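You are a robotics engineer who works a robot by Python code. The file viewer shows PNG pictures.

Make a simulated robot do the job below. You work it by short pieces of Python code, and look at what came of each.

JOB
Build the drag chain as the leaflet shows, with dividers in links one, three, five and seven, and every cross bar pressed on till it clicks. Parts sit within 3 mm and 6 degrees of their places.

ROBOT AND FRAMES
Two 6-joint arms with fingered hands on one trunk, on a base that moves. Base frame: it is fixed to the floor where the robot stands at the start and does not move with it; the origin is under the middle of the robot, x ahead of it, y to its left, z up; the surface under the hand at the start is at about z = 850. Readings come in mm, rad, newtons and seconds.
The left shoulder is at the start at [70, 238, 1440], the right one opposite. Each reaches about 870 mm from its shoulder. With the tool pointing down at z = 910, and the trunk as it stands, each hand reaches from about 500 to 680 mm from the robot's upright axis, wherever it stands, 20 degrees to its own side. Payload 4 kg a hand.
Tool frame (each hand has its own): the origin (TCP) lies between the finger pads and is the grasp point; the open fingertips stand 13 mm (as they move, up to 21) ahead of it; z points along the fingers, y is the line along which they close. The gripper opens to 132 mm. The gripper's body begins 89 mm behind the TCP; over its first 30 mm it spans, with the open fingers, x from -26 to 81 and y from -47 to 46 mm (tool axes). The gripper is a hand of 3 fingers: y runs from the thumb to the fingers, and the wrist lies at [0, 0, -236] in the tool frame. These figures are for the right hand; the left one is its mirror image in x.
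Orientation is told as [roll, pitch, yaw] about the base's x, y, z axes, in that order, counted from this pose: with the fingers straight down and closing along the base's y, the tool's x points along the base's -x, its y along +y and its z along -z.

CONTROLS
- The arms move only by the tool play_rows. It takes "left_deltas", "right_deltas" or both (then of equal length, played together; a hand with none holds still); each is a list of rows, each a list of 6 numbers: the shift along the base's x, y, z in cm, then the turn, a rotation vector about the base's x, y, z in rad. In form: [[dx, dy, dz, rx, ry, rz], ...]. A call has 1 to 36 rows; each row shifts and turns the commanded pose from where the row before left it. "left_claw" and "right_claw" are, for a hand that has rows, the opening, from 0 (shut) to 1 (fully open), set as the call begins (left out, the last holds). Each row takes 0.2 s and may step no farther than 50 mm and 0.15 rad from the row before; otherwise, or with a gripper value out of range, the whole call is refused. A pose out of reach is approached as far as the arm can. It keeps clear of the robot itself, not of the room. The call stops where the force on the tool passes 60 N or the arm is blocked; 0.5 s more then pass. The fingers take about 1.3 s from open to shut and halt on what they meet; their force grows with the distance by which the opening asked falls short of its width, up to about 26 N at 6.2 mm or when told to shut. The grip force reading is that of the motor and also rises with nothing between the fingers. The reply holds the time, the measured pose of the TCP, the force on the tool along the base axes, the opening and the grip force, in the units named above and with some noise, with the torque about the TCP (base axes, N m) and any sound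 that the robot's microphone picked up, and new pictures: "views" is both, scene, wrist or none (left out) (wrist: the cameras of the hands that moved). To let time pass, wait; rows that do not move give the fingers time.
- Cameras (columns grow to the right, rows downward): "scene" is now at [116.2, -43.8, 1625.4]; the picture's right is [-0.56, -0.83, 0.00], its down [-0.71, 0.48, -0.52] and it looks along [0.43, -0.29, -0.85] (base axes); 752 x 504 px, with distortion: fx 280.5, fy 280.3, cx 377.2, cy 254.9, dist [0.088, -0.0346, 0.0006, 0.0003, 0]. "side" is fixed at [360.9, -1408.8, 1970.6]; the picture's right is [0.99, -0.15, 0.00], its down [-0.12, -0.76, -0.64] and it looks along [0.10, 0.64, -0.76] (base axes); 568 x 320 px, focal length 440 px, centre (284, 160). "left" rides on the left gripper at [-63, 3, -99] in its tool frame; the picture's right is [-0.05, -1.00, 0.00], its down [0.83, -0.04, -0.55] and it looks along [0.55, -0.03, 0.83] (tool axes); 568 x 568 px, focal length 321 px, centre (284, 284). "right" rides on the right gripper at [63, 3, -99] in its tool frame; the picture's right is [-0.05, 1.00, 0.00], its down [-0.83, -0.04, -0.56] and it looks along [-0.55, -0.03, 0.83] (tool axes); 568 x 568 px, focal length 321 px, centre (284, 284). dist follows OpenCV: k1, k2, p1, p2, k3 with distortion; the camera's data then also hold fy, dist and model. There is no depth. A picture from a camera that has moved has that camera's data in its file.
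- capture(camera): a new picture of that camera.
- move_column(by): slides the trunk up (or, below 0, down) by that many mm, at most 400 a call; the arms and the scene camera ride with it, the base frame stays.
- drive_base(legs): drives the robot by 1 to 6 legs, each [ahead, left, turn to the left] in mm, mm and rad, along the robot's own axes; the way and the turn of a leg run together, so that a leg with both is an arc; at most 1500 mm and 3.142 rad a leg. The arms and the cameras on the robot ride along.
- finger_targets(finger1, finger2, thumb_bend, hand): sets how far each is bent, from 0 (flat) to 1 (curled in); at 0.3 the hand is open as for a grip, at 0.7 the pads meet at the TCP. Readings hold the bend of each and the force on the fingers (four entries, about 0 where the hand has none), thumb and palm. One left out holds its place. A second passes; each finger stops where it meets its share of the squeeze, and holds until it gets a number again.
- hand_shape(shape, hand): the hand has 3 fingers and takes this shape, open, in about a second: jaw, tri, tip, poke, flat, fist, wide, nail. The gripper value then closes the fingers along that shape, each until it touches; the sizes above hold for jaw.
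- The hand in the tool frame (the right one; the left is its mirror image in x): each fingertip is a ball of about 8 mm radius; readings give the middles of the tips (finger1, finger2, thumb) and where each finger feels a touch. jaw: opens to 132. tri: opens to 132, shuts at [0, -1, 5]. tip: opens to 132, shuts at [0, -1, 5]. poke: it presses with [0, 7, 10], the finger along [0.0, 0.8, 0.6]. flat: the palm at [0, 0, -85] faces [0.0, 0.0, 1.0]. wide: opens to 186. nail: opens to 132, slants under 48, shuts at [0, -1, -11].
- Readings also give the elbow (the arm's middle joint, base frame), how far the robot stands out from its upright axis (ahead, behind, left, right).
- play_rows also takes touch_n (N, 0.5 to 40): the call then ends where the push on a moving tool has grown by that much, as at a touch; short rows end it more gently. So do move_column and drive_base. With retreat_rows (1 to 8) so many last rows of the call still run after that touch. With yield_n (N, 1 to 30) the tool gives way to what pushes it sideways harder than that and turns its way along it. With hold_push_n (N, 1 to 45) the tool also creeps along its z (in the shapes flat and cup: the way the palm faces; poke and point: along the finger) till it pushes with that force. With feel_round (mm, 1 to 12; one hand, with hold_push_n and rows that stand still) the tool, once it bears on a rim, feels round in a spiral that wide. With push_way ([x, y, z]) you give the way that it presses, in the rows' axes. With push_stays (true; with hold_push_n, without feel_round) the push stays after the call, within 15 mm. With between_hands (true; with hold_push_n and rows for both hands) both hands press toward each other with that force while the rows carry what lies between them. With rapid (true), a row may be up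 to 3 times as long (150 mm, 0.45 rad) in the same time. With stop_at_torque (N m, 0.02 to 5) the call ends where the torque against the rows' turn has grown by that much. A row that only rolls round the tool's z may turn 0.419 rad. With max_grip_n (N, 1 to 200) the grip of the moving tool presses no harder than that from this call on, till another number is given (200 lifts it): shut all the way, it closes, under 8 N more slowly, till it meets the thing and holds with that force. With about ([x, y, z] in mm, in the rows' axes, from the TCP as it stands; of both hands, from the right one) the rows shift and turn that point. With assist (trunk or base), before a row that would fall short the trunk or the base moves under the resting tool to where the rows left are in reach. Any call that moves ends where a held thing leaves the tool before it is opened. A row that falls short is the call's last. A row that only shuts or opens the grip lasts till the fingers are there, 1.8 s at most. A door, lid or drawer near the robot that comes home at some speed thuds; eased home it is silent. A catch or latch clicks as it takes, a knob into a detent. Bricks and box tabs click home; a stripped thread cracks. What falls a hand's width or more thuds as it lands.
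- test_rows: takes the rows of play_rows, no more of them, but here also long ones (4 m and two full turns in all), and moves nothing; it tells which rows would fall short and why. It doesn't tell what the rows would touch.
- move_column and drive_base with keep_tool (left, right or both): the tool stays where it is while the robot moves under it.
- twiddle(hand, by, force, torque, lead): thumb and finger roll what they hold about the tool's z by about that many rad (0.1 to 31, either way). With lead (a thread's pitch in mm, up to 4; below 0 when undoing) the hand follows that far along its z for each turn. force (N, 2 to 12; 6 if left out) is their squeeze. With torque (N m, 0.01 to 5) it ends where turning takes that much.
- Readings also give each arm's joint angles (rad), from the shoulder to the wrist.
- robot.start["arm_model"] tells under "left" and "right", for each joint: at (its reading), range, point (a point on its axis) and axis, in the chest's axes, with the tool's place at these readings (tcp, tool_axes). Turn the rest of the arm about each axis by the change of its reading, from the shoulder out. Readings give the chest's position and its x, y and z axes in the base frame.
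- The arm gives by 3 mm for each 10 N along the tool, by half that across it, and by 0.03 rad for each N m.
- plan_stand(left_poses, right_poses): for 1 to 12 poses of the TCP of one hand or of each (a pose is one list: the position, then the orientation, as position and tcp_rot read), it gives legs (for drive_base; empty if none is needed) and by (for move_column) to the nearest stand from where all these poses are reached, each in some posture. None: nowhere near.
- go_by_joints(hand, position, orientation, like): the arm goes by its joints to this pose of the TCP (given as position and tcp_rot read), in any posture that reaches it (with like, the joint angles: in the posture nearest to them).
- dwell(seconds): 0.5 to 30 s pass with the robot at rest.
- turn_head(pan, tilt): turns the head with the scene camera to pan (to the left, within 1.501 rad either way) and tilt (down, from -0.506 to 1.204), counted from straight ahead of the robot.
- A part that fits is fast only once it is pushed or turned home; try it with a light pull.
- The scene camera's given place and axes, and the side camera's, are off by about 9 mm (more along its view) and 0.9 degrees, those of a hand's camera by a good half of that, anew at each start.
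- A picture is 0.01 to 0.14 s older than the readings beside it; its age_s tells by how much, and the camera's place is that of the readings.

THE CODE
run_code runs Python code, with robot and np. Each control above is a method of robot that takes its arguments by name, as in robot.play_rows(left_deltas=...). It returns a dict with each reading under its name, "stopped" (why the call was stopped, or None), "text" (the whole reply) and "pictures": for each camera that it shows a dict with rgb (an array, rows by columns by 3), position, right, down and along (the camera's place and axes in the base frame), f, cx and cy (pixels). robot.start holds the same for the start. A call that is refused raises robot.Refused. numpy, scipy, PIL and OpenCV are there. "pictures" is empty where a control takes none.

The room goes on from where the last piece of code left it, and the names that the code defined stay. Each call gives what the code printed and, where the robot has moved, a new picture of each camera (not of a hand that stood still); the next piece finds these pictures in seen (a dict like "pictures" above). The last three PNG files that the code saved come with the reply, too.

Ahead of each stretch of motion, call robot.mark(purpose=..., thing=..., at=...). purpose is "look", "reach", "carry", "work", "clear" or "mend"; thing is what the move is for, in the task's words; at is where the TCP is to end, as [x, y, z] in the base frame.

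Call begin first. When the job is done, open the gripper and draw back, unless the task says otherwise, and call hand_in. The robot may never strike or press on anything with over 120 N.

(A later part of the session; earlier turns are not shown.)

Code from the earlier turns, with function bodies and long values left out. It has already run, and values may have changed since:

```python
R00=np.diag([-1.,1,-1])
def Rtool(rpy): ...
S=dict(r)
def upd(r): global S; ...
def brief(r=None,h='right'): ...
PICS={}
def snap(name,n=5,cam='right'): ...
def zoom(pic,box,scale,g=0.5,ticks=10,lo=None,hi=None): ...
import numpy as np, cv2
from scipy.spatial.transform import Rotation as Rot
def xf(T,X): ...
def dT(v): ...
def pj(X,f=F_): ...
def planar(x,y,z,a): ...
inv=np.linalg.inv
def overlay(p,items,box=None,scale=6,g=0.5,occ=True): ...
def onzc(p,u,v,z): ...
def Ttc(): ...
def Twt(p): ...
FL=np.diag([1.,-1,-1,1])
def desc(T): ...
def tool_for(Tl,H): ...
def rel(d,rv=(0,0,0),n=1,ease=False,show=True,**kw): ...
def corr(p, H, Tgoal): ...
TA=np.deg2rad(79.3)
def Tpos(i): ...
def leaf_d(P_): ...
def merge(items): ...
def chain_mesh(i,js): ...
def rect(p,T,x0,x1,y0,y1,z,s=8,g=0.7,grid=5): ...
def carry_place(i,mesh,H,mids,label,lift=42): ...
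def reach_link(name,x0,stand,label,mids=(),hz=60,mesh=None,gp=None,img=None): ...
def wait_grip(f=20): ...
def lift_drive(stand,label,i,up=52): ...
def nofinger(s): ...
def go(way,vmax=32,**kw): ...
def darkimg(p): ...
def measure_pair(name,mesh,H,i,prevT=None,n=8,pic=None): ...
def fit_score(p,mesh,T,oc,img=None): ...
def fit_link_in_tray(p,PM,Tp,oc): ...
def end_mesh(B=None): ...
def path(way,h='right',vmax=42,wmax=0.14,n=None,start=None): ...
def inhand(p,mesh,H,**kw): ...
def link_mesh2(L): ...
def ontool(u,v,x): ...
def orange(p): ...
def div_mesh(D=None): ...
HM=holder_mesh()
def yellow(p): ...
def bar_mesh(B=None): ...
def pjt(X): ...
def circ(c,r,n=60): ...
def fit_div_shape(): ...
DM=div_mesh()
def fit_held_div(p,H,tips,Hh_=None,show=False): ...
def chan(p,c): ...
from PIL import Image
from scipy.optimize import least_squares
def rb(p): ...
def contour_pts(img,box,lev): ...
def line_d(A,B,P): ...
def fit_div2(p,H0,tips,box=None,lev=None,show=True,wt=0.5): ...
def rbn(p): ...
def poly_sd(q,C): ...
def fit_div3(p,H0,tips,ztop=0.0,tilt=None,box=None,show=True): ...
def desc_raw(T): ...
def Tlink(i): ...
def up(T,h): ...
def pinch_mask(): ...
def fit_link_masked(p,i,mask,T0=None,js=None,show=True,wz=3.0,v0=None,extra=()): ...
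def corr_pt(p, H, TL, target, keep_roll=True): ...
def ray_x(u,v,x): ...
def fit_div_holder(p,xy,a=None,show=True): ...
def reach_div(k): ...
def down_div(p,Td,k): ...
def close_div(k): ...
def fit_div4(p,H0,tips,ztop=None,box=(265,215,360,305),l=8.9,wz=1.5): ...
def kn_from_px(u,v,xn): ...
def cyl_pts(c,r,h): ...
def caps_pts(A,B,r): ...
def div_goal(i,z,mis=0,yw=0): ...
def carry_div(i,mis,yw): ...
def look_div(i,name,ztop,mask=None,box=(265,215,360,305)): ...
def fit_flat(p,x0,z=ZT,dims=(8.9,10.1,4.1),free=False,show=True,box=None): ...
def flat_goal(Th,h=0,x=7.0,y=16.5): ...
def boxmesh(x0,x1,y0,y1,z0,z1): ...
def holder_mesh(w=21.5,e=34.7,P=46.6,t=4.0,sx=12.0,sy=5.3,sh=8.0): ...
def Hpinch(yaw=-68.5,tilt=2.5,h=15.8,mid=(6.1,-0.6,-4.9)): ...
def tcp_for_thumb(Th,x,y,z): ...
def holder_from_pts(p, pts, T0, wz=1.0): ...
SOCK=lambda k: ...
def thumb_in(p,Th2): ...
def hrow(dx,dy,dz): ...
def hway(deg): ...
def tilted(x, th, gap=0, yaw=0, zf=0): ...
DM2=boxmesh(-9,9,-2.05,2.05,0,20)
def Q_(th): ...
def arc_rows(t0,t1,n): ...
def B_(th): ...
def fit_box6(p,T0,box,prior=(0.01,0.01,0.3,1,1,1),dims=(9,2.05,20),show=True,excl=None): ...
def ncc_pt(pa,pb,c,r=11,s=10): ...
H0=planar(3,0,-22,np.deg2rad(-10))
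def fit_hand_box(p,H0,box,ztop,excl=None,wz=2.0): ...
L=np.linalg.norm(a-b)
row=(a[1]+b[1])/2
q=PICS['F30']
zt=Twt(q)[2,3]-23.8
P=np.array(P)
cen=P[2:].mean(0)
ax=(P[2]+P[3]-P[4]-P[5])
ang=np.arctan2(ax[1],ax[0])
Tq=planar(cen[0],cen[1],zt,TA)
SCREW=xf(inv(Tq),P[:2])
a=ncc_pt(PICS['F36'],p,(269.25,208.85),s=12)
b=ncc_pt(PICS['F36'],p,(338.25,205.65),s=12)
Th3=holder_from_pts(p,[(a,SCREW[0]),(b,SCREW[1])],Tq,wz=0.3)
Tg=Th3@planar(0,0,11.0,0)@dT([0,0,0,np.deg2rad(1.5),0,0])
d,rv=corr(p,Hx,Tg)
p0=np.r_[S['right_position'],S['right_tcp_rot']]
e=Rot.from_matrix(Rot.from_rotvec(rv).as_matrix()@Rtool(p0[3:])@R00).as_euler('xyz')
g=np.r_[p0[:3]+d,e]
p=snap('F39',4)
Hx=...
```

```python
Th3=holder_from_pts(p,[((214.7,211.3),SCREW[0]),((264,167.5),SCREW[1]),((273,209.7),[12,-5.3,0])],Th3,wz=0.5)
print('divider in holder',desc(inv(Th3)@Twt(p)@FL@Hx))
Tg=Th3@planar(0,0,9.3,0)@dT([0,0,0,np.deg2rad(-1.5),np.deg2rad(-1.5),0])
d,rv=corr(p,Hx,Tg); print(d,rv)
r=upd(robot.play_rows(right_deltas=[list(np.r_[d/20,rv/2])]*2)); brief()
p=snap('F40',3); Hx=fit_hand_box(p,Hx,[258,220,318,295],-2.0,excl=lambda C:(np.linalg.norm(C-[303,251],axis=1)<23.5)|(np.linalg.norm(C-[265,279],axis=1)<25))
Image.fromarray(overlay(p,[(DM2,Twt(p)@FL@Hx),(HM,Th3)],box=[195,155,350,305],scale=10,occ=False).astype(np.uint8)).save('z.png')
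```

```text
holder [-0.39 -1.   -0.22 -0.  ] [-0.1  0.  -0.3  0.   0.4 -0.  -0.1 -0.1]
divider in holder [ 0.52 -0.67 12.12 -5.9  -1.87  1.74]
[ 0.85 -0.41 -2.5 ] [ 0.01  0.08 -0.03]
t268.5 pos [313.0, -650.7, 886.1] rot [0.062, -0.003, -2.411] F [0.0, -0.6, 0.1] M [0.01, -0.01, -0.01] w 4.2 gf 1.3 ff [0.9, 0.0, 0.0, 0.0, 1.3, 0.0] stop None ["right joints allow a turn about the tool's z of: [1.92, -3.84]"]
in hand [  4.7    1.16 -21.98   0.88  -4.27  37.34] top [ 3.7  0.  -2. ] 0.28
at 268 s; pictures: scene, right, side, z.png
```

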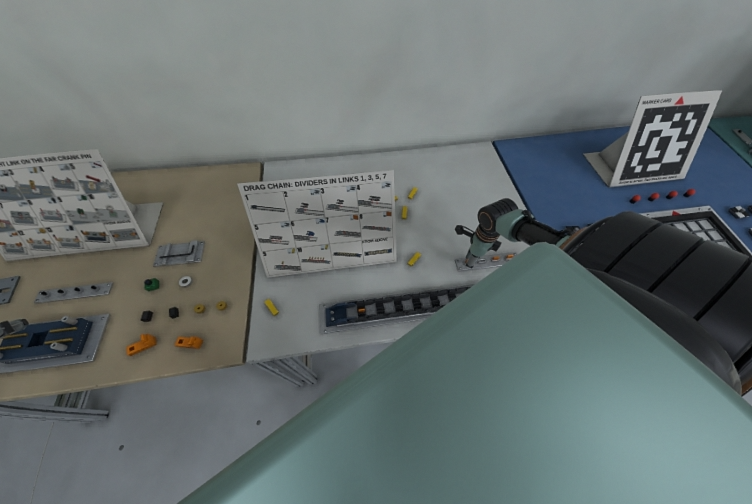

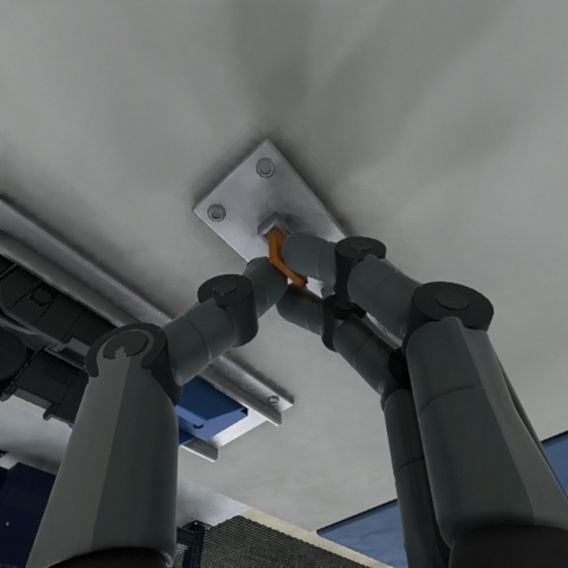

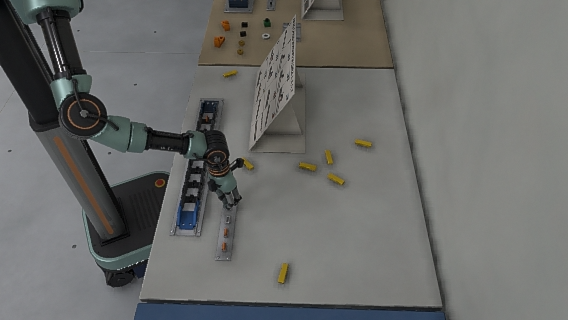

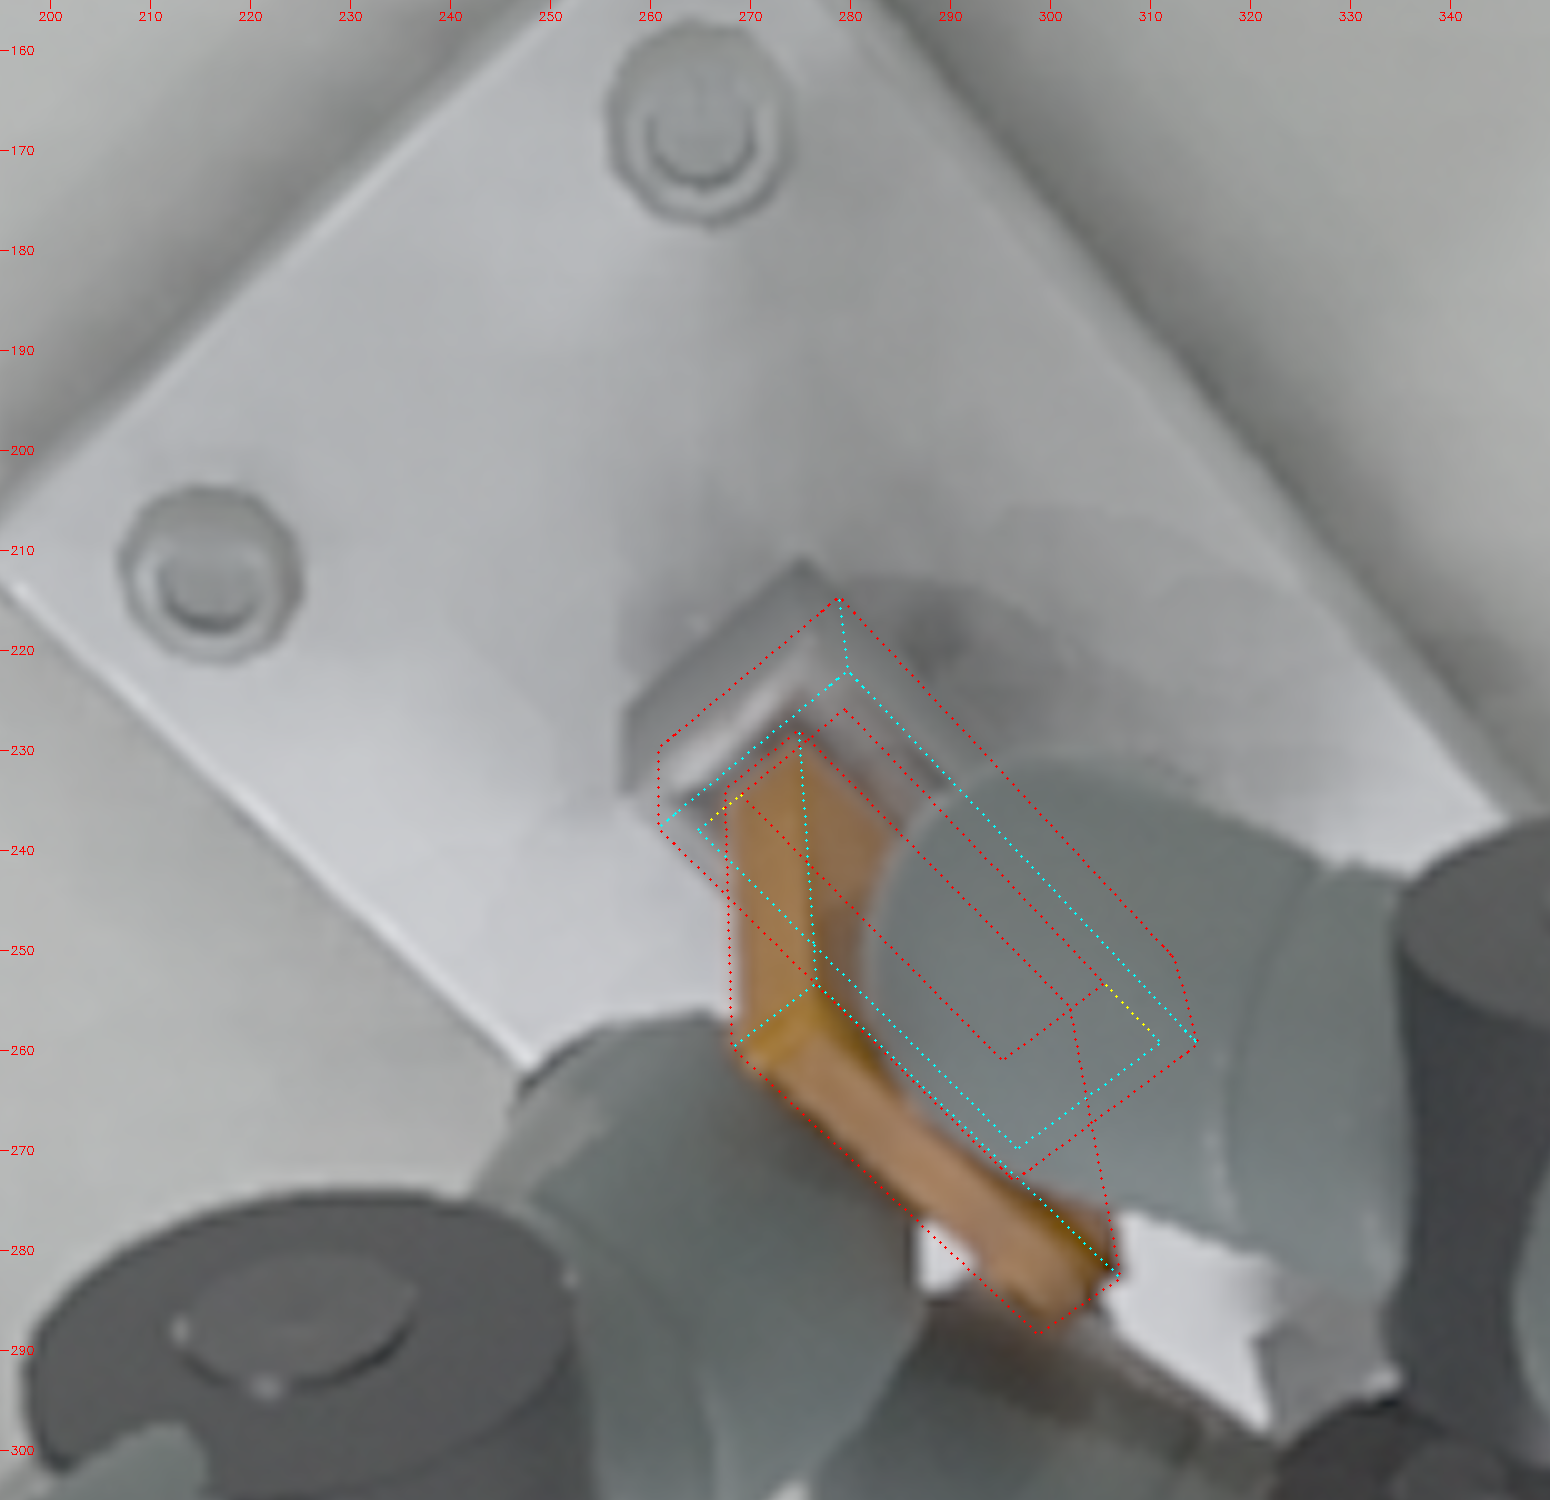

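```python
Th3=holder_from_pts(p,[((216,212.6),SCREW[0]),((265,167.8),SCREW[1]),((275.2,210.7),[12,-5.3,0])],Th3,wz=0.5)
c=desc(inv(Th3)@Twt(p)@FL@Hx); print('divider in holder',c)
rows=[hrow(-0.7*c[0],-0.7*c[1],-1.2)]+[hrow(0,0,-1.6)]*4
r=upd(robot.play_rows(right_deltas=rows,touch_n=2)); brief(); print(S['right_fingertips'],S.get('right_touch'))
p=snap('F41',3)
Image.fromarray(zoom(p,[195,155,350,305],10,0.6).astype(np.uint8)).save('z.png')
```

```text
holder [ 2.19 -0.2  -0.14 -0.  ] [-0.2 -0.  -0.3  0.3  0.5 -0.3 -0.1 -0.1]
divider in holder [ 0.46 -0.1   8.8  -1.88 -1.99 -0.  ]
t269.8 pos [312.7, -652.1, 879.5] rot [0.064, -0.001, -2.41] F [0.4, 0.5, 0.6] M [0.02, -0.02, -0.02] w 4.2 gf 0.8 ff [1.2, 0.0, 0.0, 0.0, 1.3, 0.0] stop None ["right joints allow a turn about the tool's z of: [2.094, -3.84]"]
[[12.2, 5.8, 3.8], [-12.1, 1.9, 2.7], [0.2, -10.3, 3.0]] [[6.7, 0.3, 4.2], None, [1.6, -3.1, 3.2]]
at 270 s; pictures: scene, right, side, z.png
```

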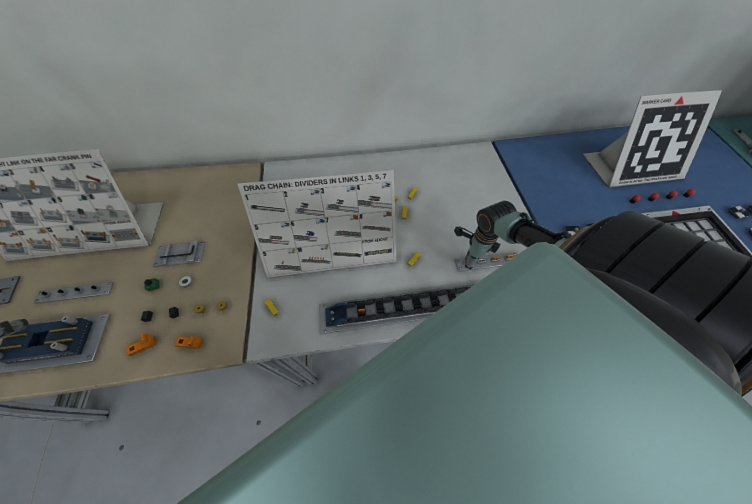

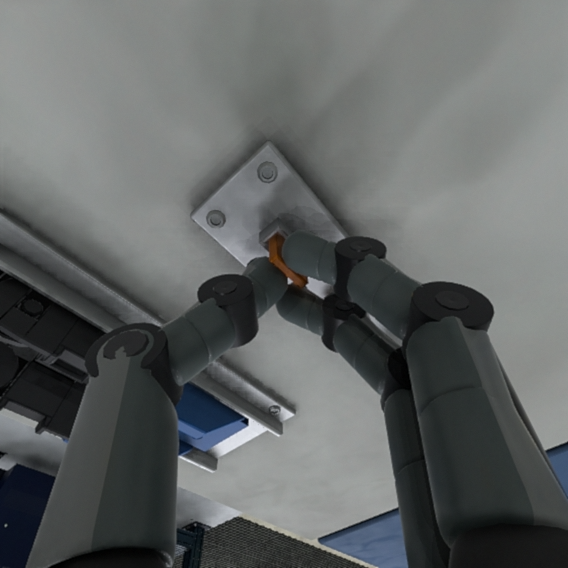

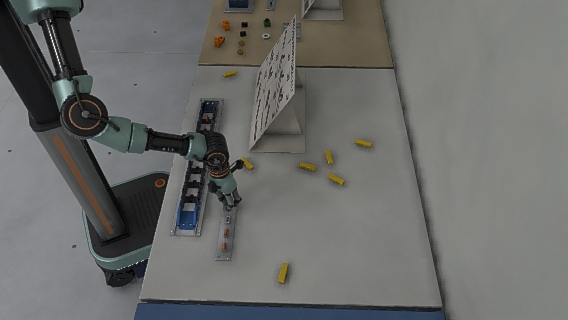

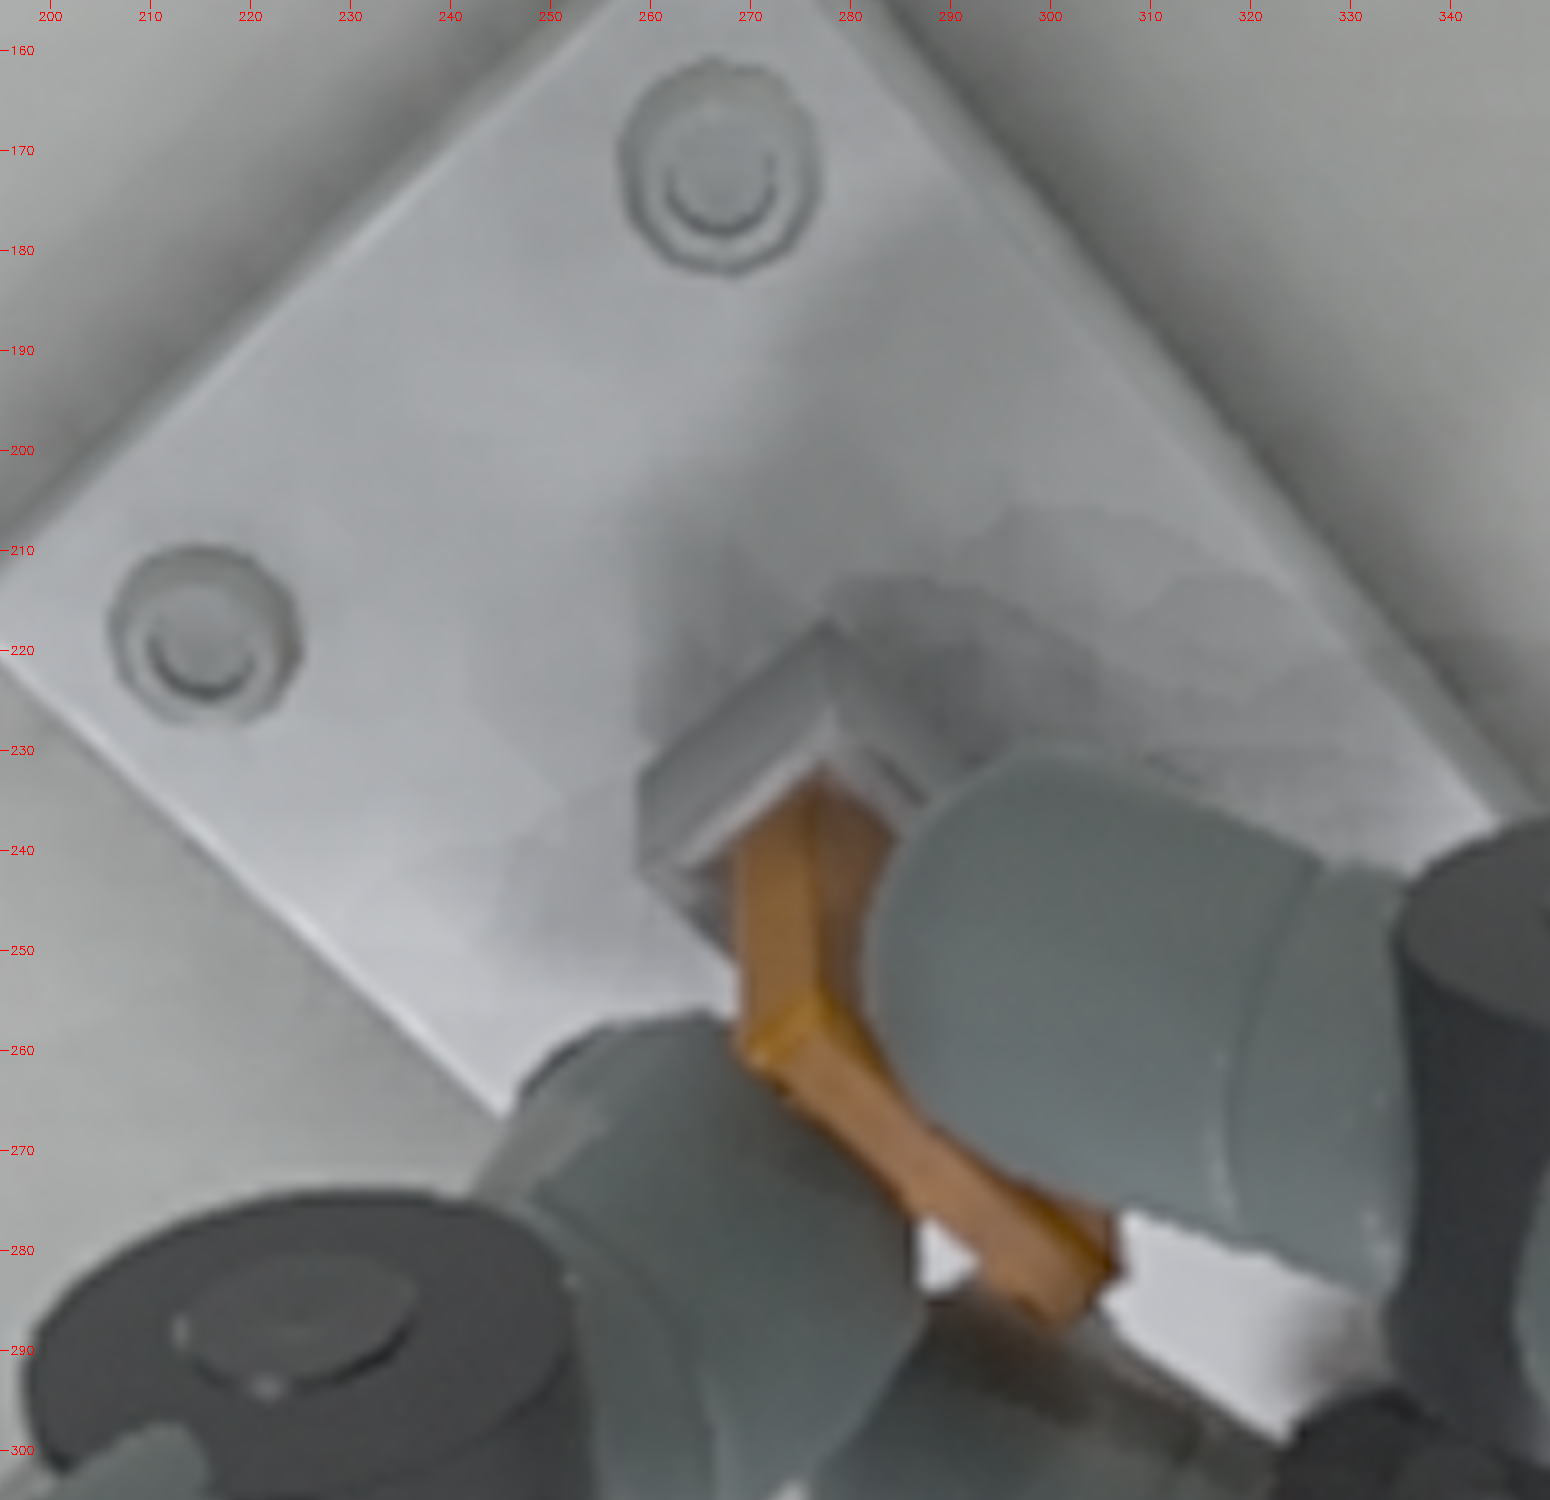

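```python
r=upd(robot.finger_targets(finger1=0.60,finger2=0.29,thumb_bend=0.645,hand='right')); brief(); print(S['right_fingertips'],S['right_bend'])
HG=Hpinch(yaw=-69.5,tilt=2.0,h=15.9,mid=(5.8,0.0,-4.8)); ZH=855.0
Td=planar(316.8,-649.2,ZH,TA); g=tool_for(Td,HG); print(g.round(3))
robot.mark(purpose='reach',thing='divider for link three',at=list(g[:3]))
p0=np.r_[S['right_position'],S['right_tcp_rot']]
way=[p0+[0,0,16,0,0,0.1],np.r_[(p0[:2]+g[:2])/2,899,(p0[3:]+g[3:])/2],g+[0,0,18,0,0,0]]
go(way,vmax=12,check=True,max_grip_n=8); print(S['right_fingertips'],S['right_bend'])
p=snap('X1a',5)
Image.fromarray(overlay(p,[(DM2,Td),(HM,Td)],box=[230,165,390,305],scale=10).astype(np.uint8)).save('z.png')
```

```text
t271.1 pos [312.8, -651.9, 879.6] rot [0.064, -0.001, -2.41] F [-0.2, 0.3, -0.3] M [-0.02, 0.01, 0.02] w 27.2 gf 0.0 ff [0.0, 0.0, 0.1, 0.1, 0.0, 0.0] stop None []
[[12.5, 22.5, 4.7], [-12.3, 27.1, 11.1], [-0.4, -18.4, 4.2]] [0.62, 0.57, 0.64]
[ 321.73 -652.37  875.63    0.03    0.01   -0.54]
t274.7 pos [320.9, -653.3, 892.7] rot [0.028, 0.012, -0.55] F [0.2, -0.2, -1.0] M [0.01, 0.0, 0.02] w 29.7 gf 0.1 ff [0.0, 0.0, 0.0, 0.0, 0.0, 0.0] stop None ["right joints allow a turn about the tool's z of: [4.014, -1.92]"]
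[[13.0, 24.3, 5.4], [-12.1, 75.2, 4.1], [-0.4, -18.4, 4.2]] [0.6, 0.28, 0.64]
at 275 s; pictures: scene, right, side, z.png
```

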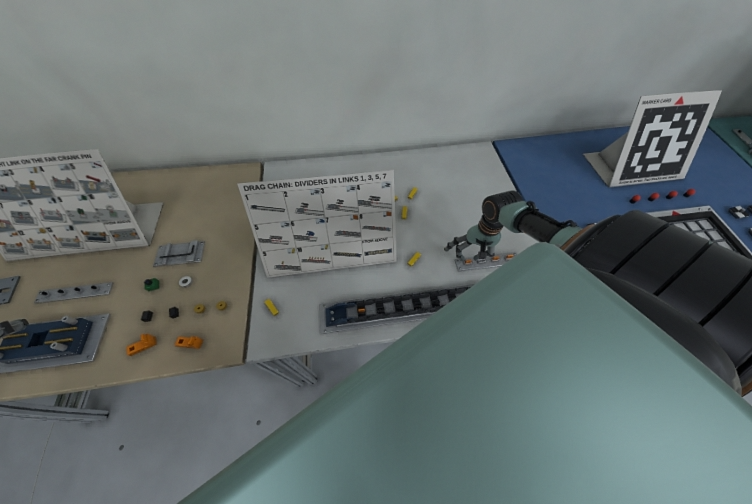

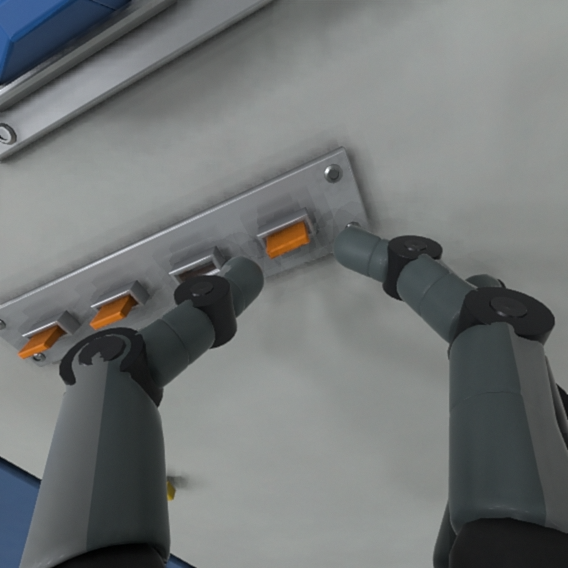

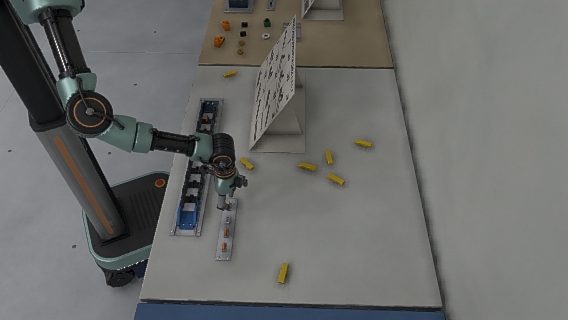

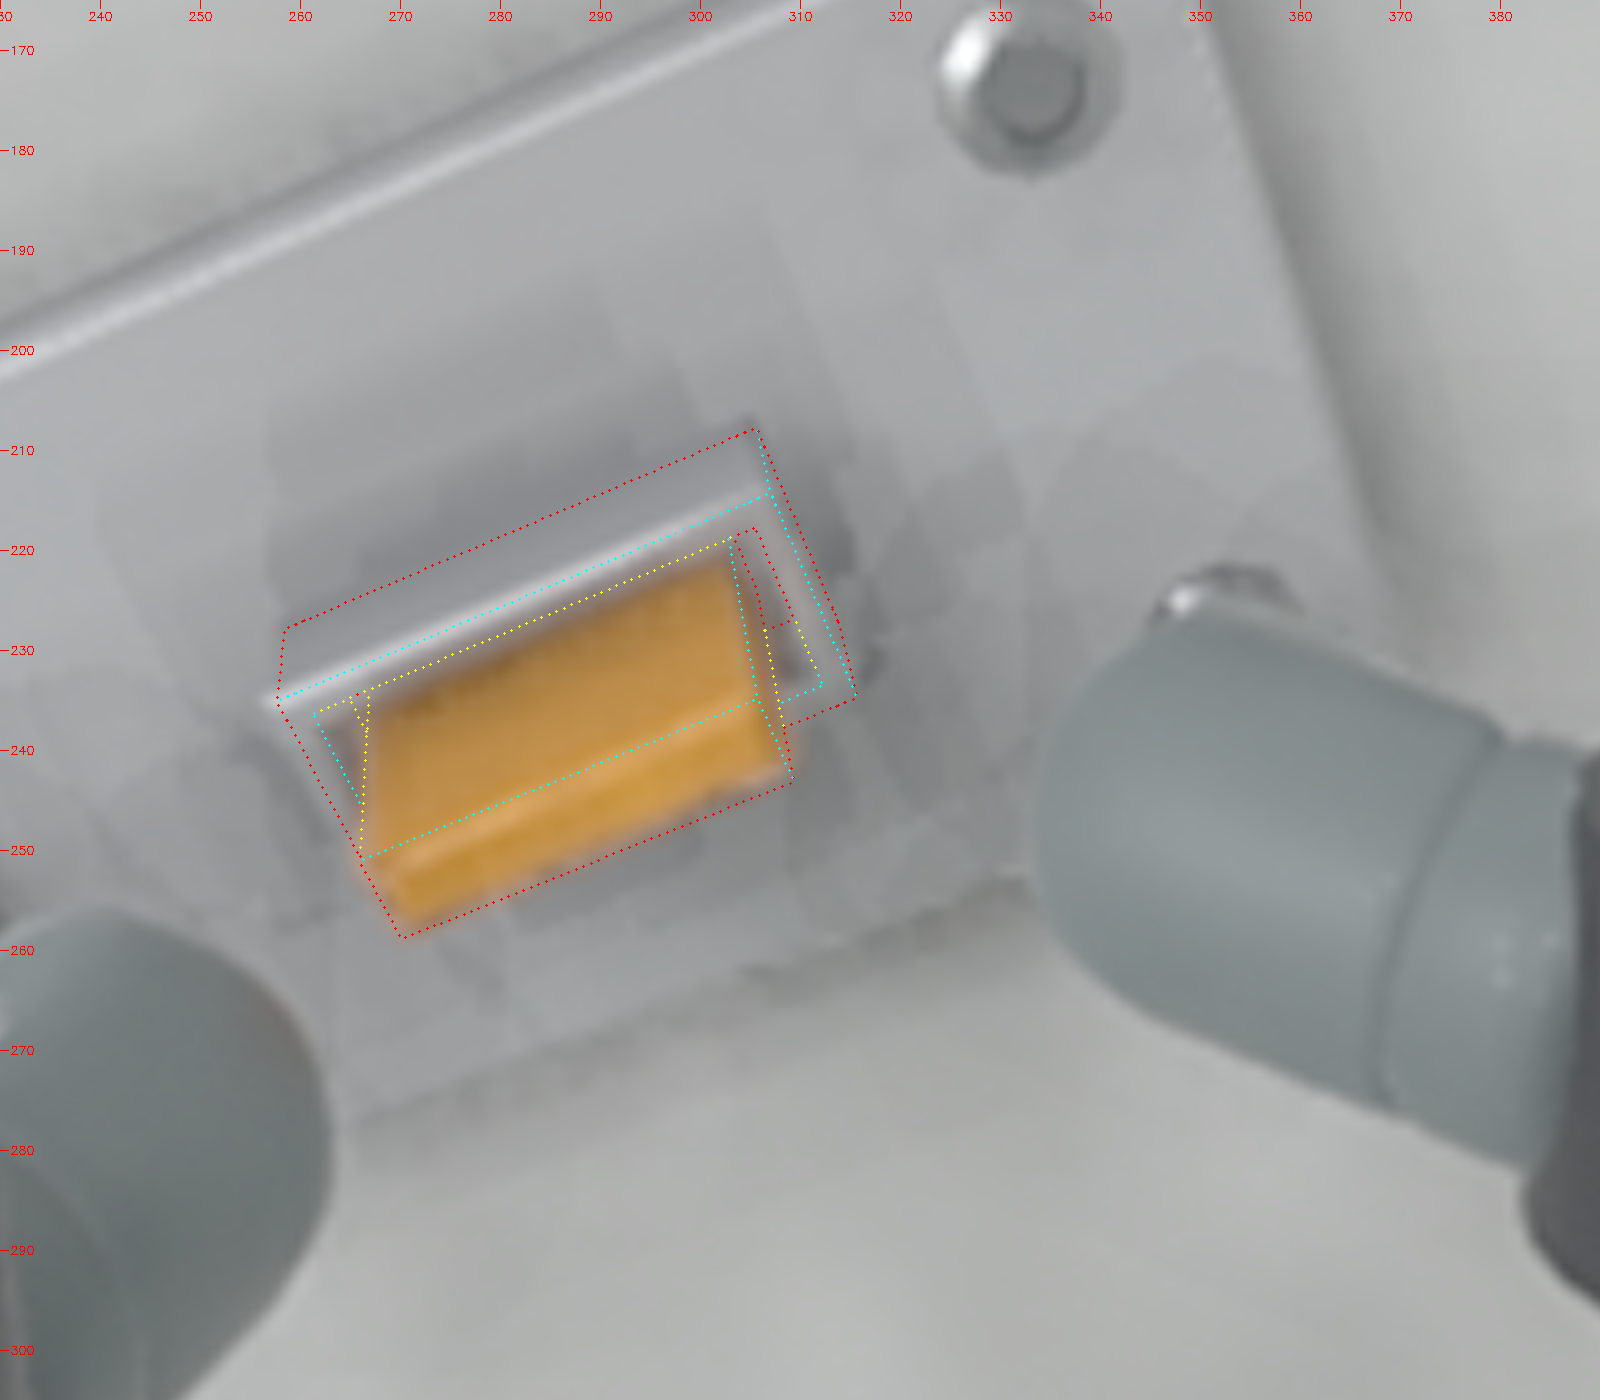

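```python
import inspect
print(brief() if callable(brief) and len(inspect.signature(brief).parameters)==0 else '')
```

```text
at 275 s; pictures: none, as the robot has not moved
```

```python
HG=Hpinch(yaw=-69.5,tilt=2,h=15.9,mid=(5.8,0,-4.8))
print(desc(HG))
p=snap('X1b',5)
Td=fit_div_holder(p,[316.8,-649.2])
print('in hand',desc(FL@inv(Twt(p))@Td)); print(corr(p,HG,Td))
print(S['right_fingertips'], S['right_position'],S['right_tcp_rot'])
im=overlay(p,[(DM,Td)],box=[200,170,400,330],scale=5)
Image.fromarray(im.astype(np.uint8)).save('z.png')
Image.fromarray(p['rgb']).save('z2.png')
```

```text
[  5.61   0.52 -20.69   0.     2.   -69.5 ]
divider [ 316.4 -649.1] 81.1 141 0.1
in hand [  5.61   0.85 -38.69   0.17   1.61 -67.29]
(array([  0.09,   0.26, -18.03]), array([0.01, 0.  , 0.04]))
[[13.0, 24.3, 5.4], [-12.1, 75.2, 4.1], [-0.4, -18.4, 4.2]] [320.9, -653.3, 892.7] [0.028, 0.012, -0.55]
at 275 s; pictures: z.png, z2.png
```

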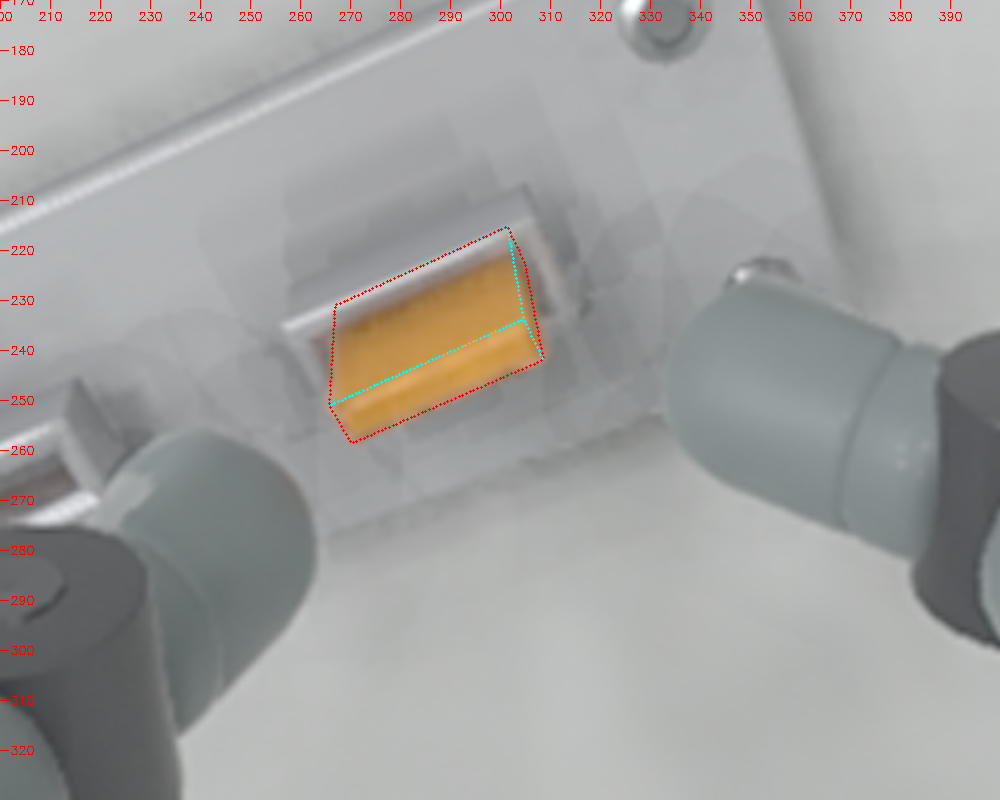

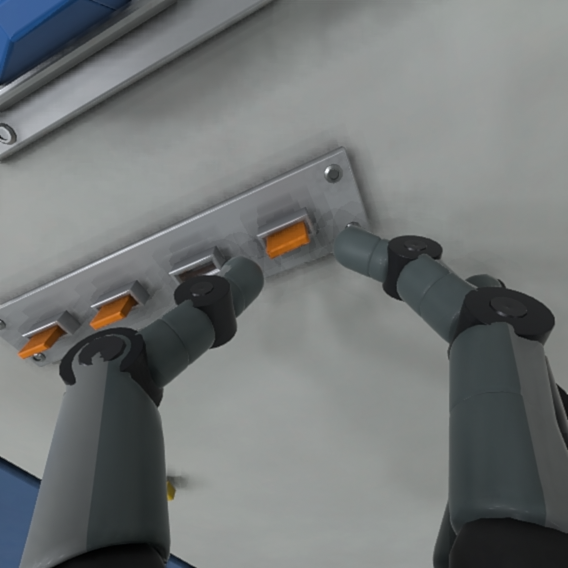

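```python
Td=planar(316.5,-649.15,ZH,np.deg2rad(80))
p,Td=down_div(p,Td,0)
im=overlay(p,[(DM,Td)],box=[220,190,380,320],scale=6)
Image.fromarray(im.astype(np.uint8)).save('z.png')
print(S['right_fingertips'])
```

```text
[  0.2   0.2 -18. ] [0.01 0.   0.02]
t275.8 pos [321.2, -651.5, 873.9] rot [0.03, 0.014, -0.55] F [0.1, -0.4, -1.6] M [-0.03, -0.01, 0.02] w 29.7 gf 0.0 ff [0.0, 0.0, 0.0, 0.0, 0.0, 0.0] stop None ["right joints allow a turn about the tool's z of: [4.014, -1.92]"]
divider [ 317.4 -649.2] 81.3 163 0.11
in hand [  4.83   0.46 -20.51   0.03   1.72 -67.22] want [  5.61   0.52 -20.69   0.     2.   -69.5 ]
[ 0.8 -0.3  0.2]
[[13.0, 24.3, 5.4], [-12.1, 75.2, 4.1], [-0.4, -18.4, 4.2]]
at 276 s; pictures: scene, right, side, z.png
```

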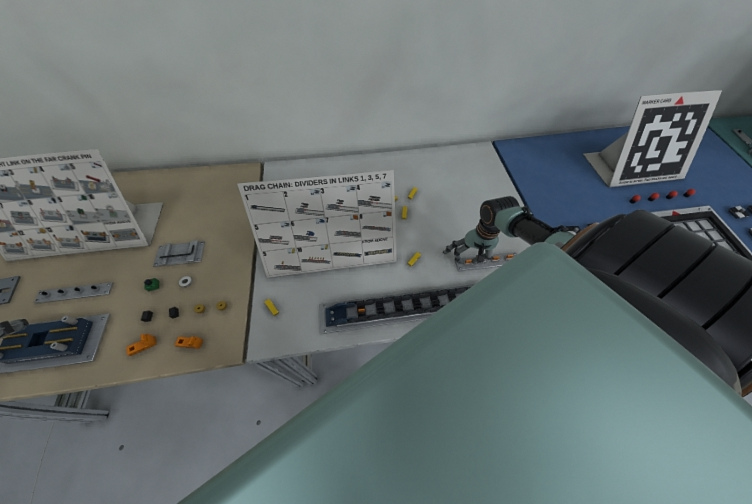

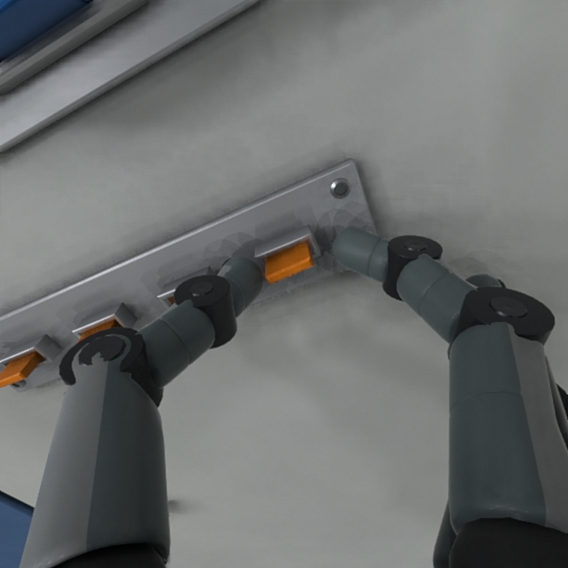

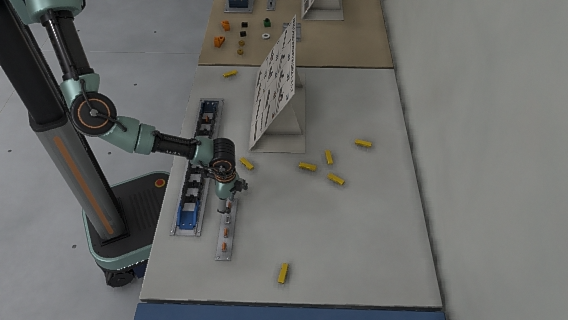

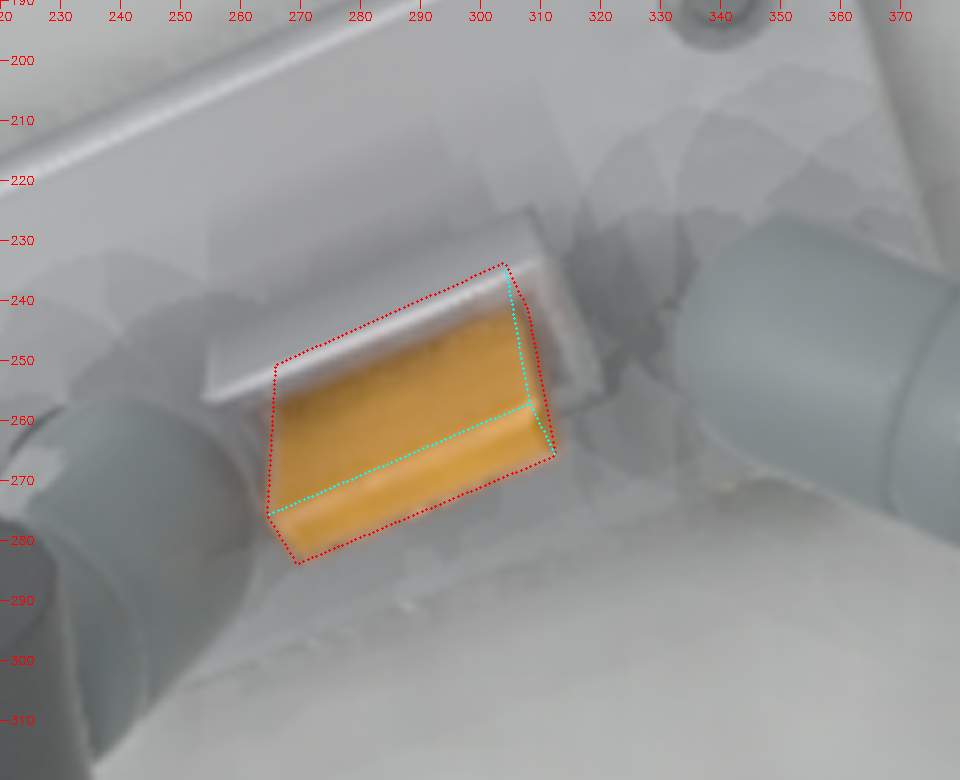

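```python
rel([0.9,-0.2,0])
p=snap('W0c',5); Td=fit_div_holder(p,Td[:2,3]); H=FL@inv(Twt(p))@Td; print('in hand',desc(H),'want',desc(HG)); print(corr(p,HG,Td)[0].round(1))
im=overlay(p,[(DM,Td)],box=[220,190,380,320],scale=6)
Image.fromarray(im.astype(np.uint8)).save('z.png')
```

```text
t276.2 pos [321.7, -653.4, 875.1] rot [0.028, 0.012, -0.55] F [0.3, 0.0, 0.1] M [0.0, 0.04, 0.01] w 29.7 gf 0.0 ff [0.0, 0.0, 0.1, 0.0, 0.1, 0.0] stop None ["right joints allow a turn about the tool's z of: [4.014, -1.92]"]
divider [ 318.2 -649.4] 81.5 164 0.14
in hand [  5.15   0.16 -20.8    0.1    1.67 -66.94] want [  5.61   0.52 -20.69   0.     2.   -69.5 ]
[ 0.7  0.2 -0.1]
at 276 s; pictures: scene, side, z.png
```

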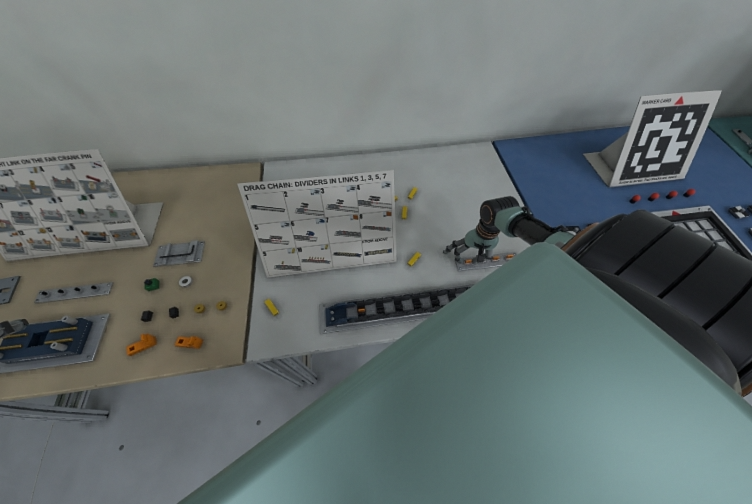

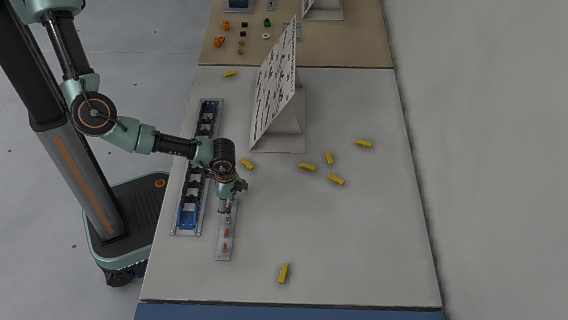

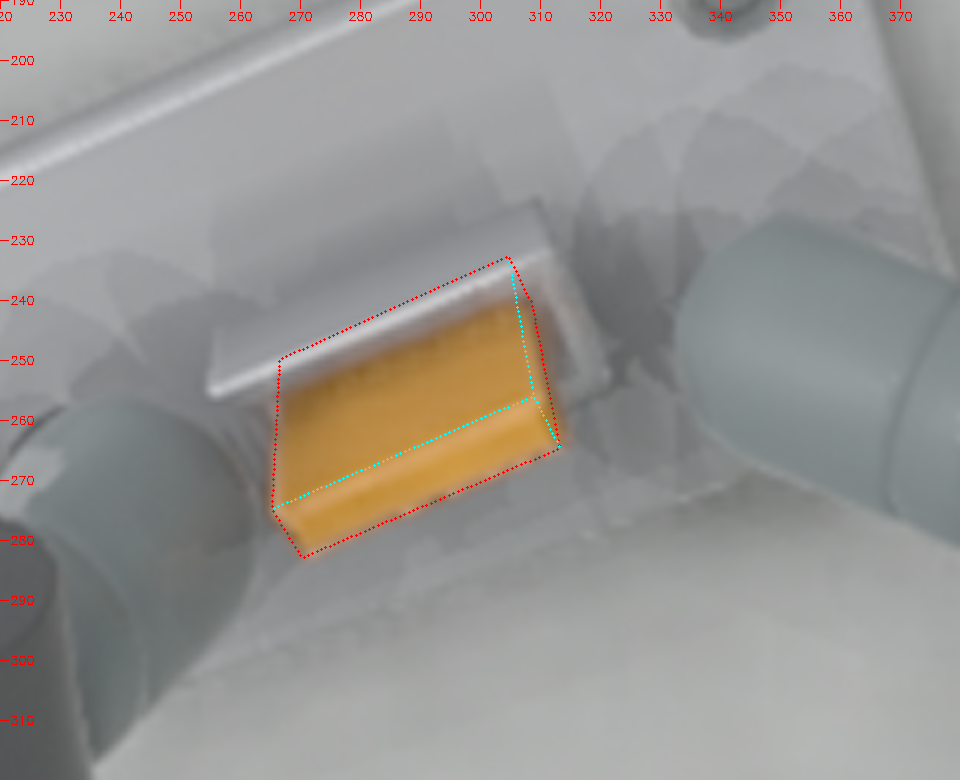

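```python
r=upd(robot.finger_targets(finger1=0.70,thumb_bend=0.668,hand='right')); brief(); print(S['right_fingertips'])
for k in range(3):
    a=np.array(S['right_fingertips'])
    r=upd(robot.dwell(seconds=0.5)); brief(); print(S['right_fingertips'])
    if np.abs(np.array(S['right_fingertips'])-a).max()<0.5: break
p=snap('W0d',5)
Image.fromarray(zoom(p,[220,190,380,320],6).astype(np.uint8)).save('z.png')
```

```text
t277.5 pos [321.7, -653.3, 875.6] rot [0.028, 0.012, -0.55] F [0.5, -0.5, 2.1] M [-0.01, -0.01, 0.02] w 18.5 gf 1.0 ff [1.5, 0.0, 0.0, 0.2, 1.9, 0.0] stop None []
[[12.3, 17.0, 6.6], [-12.1, 75.2, 4.1], [-0.7, -15.0, 3.6]]
t278.2 pos [322.3, -650.8, 876.6] rot [0.03, 0.012, -0.55] F [-0.2, 0.9, 1.2] M [0.06, -0.03, 0.01] w 19.8 gf 1.1 ff [1.7, 0.1, 0.0, 0.1, 0.5, 0.0] stop None []
[[12.3, 14.9, 7.0], [-12.1, 75.2, 4.1], [-0.8, -17.1, 4.3]]
t278.8 pos [322.2, -651.0, 876.5] rot [0.03, 0.012, -0.55] F [0.2, 0.9, 1.3] M [0.04, -0.01, 0.0] w 20.1 gf 1.3 ff [2.1, 0.0, 0.1, 0.0, 0.4, 0.1] stop None []
[[12.3, 14.9, 7.0], [-12.1, 75.2, 4.1], [-0.8, -17.1, 4.3]]
at 279 s; pictures: scene, right, side, z.png
```

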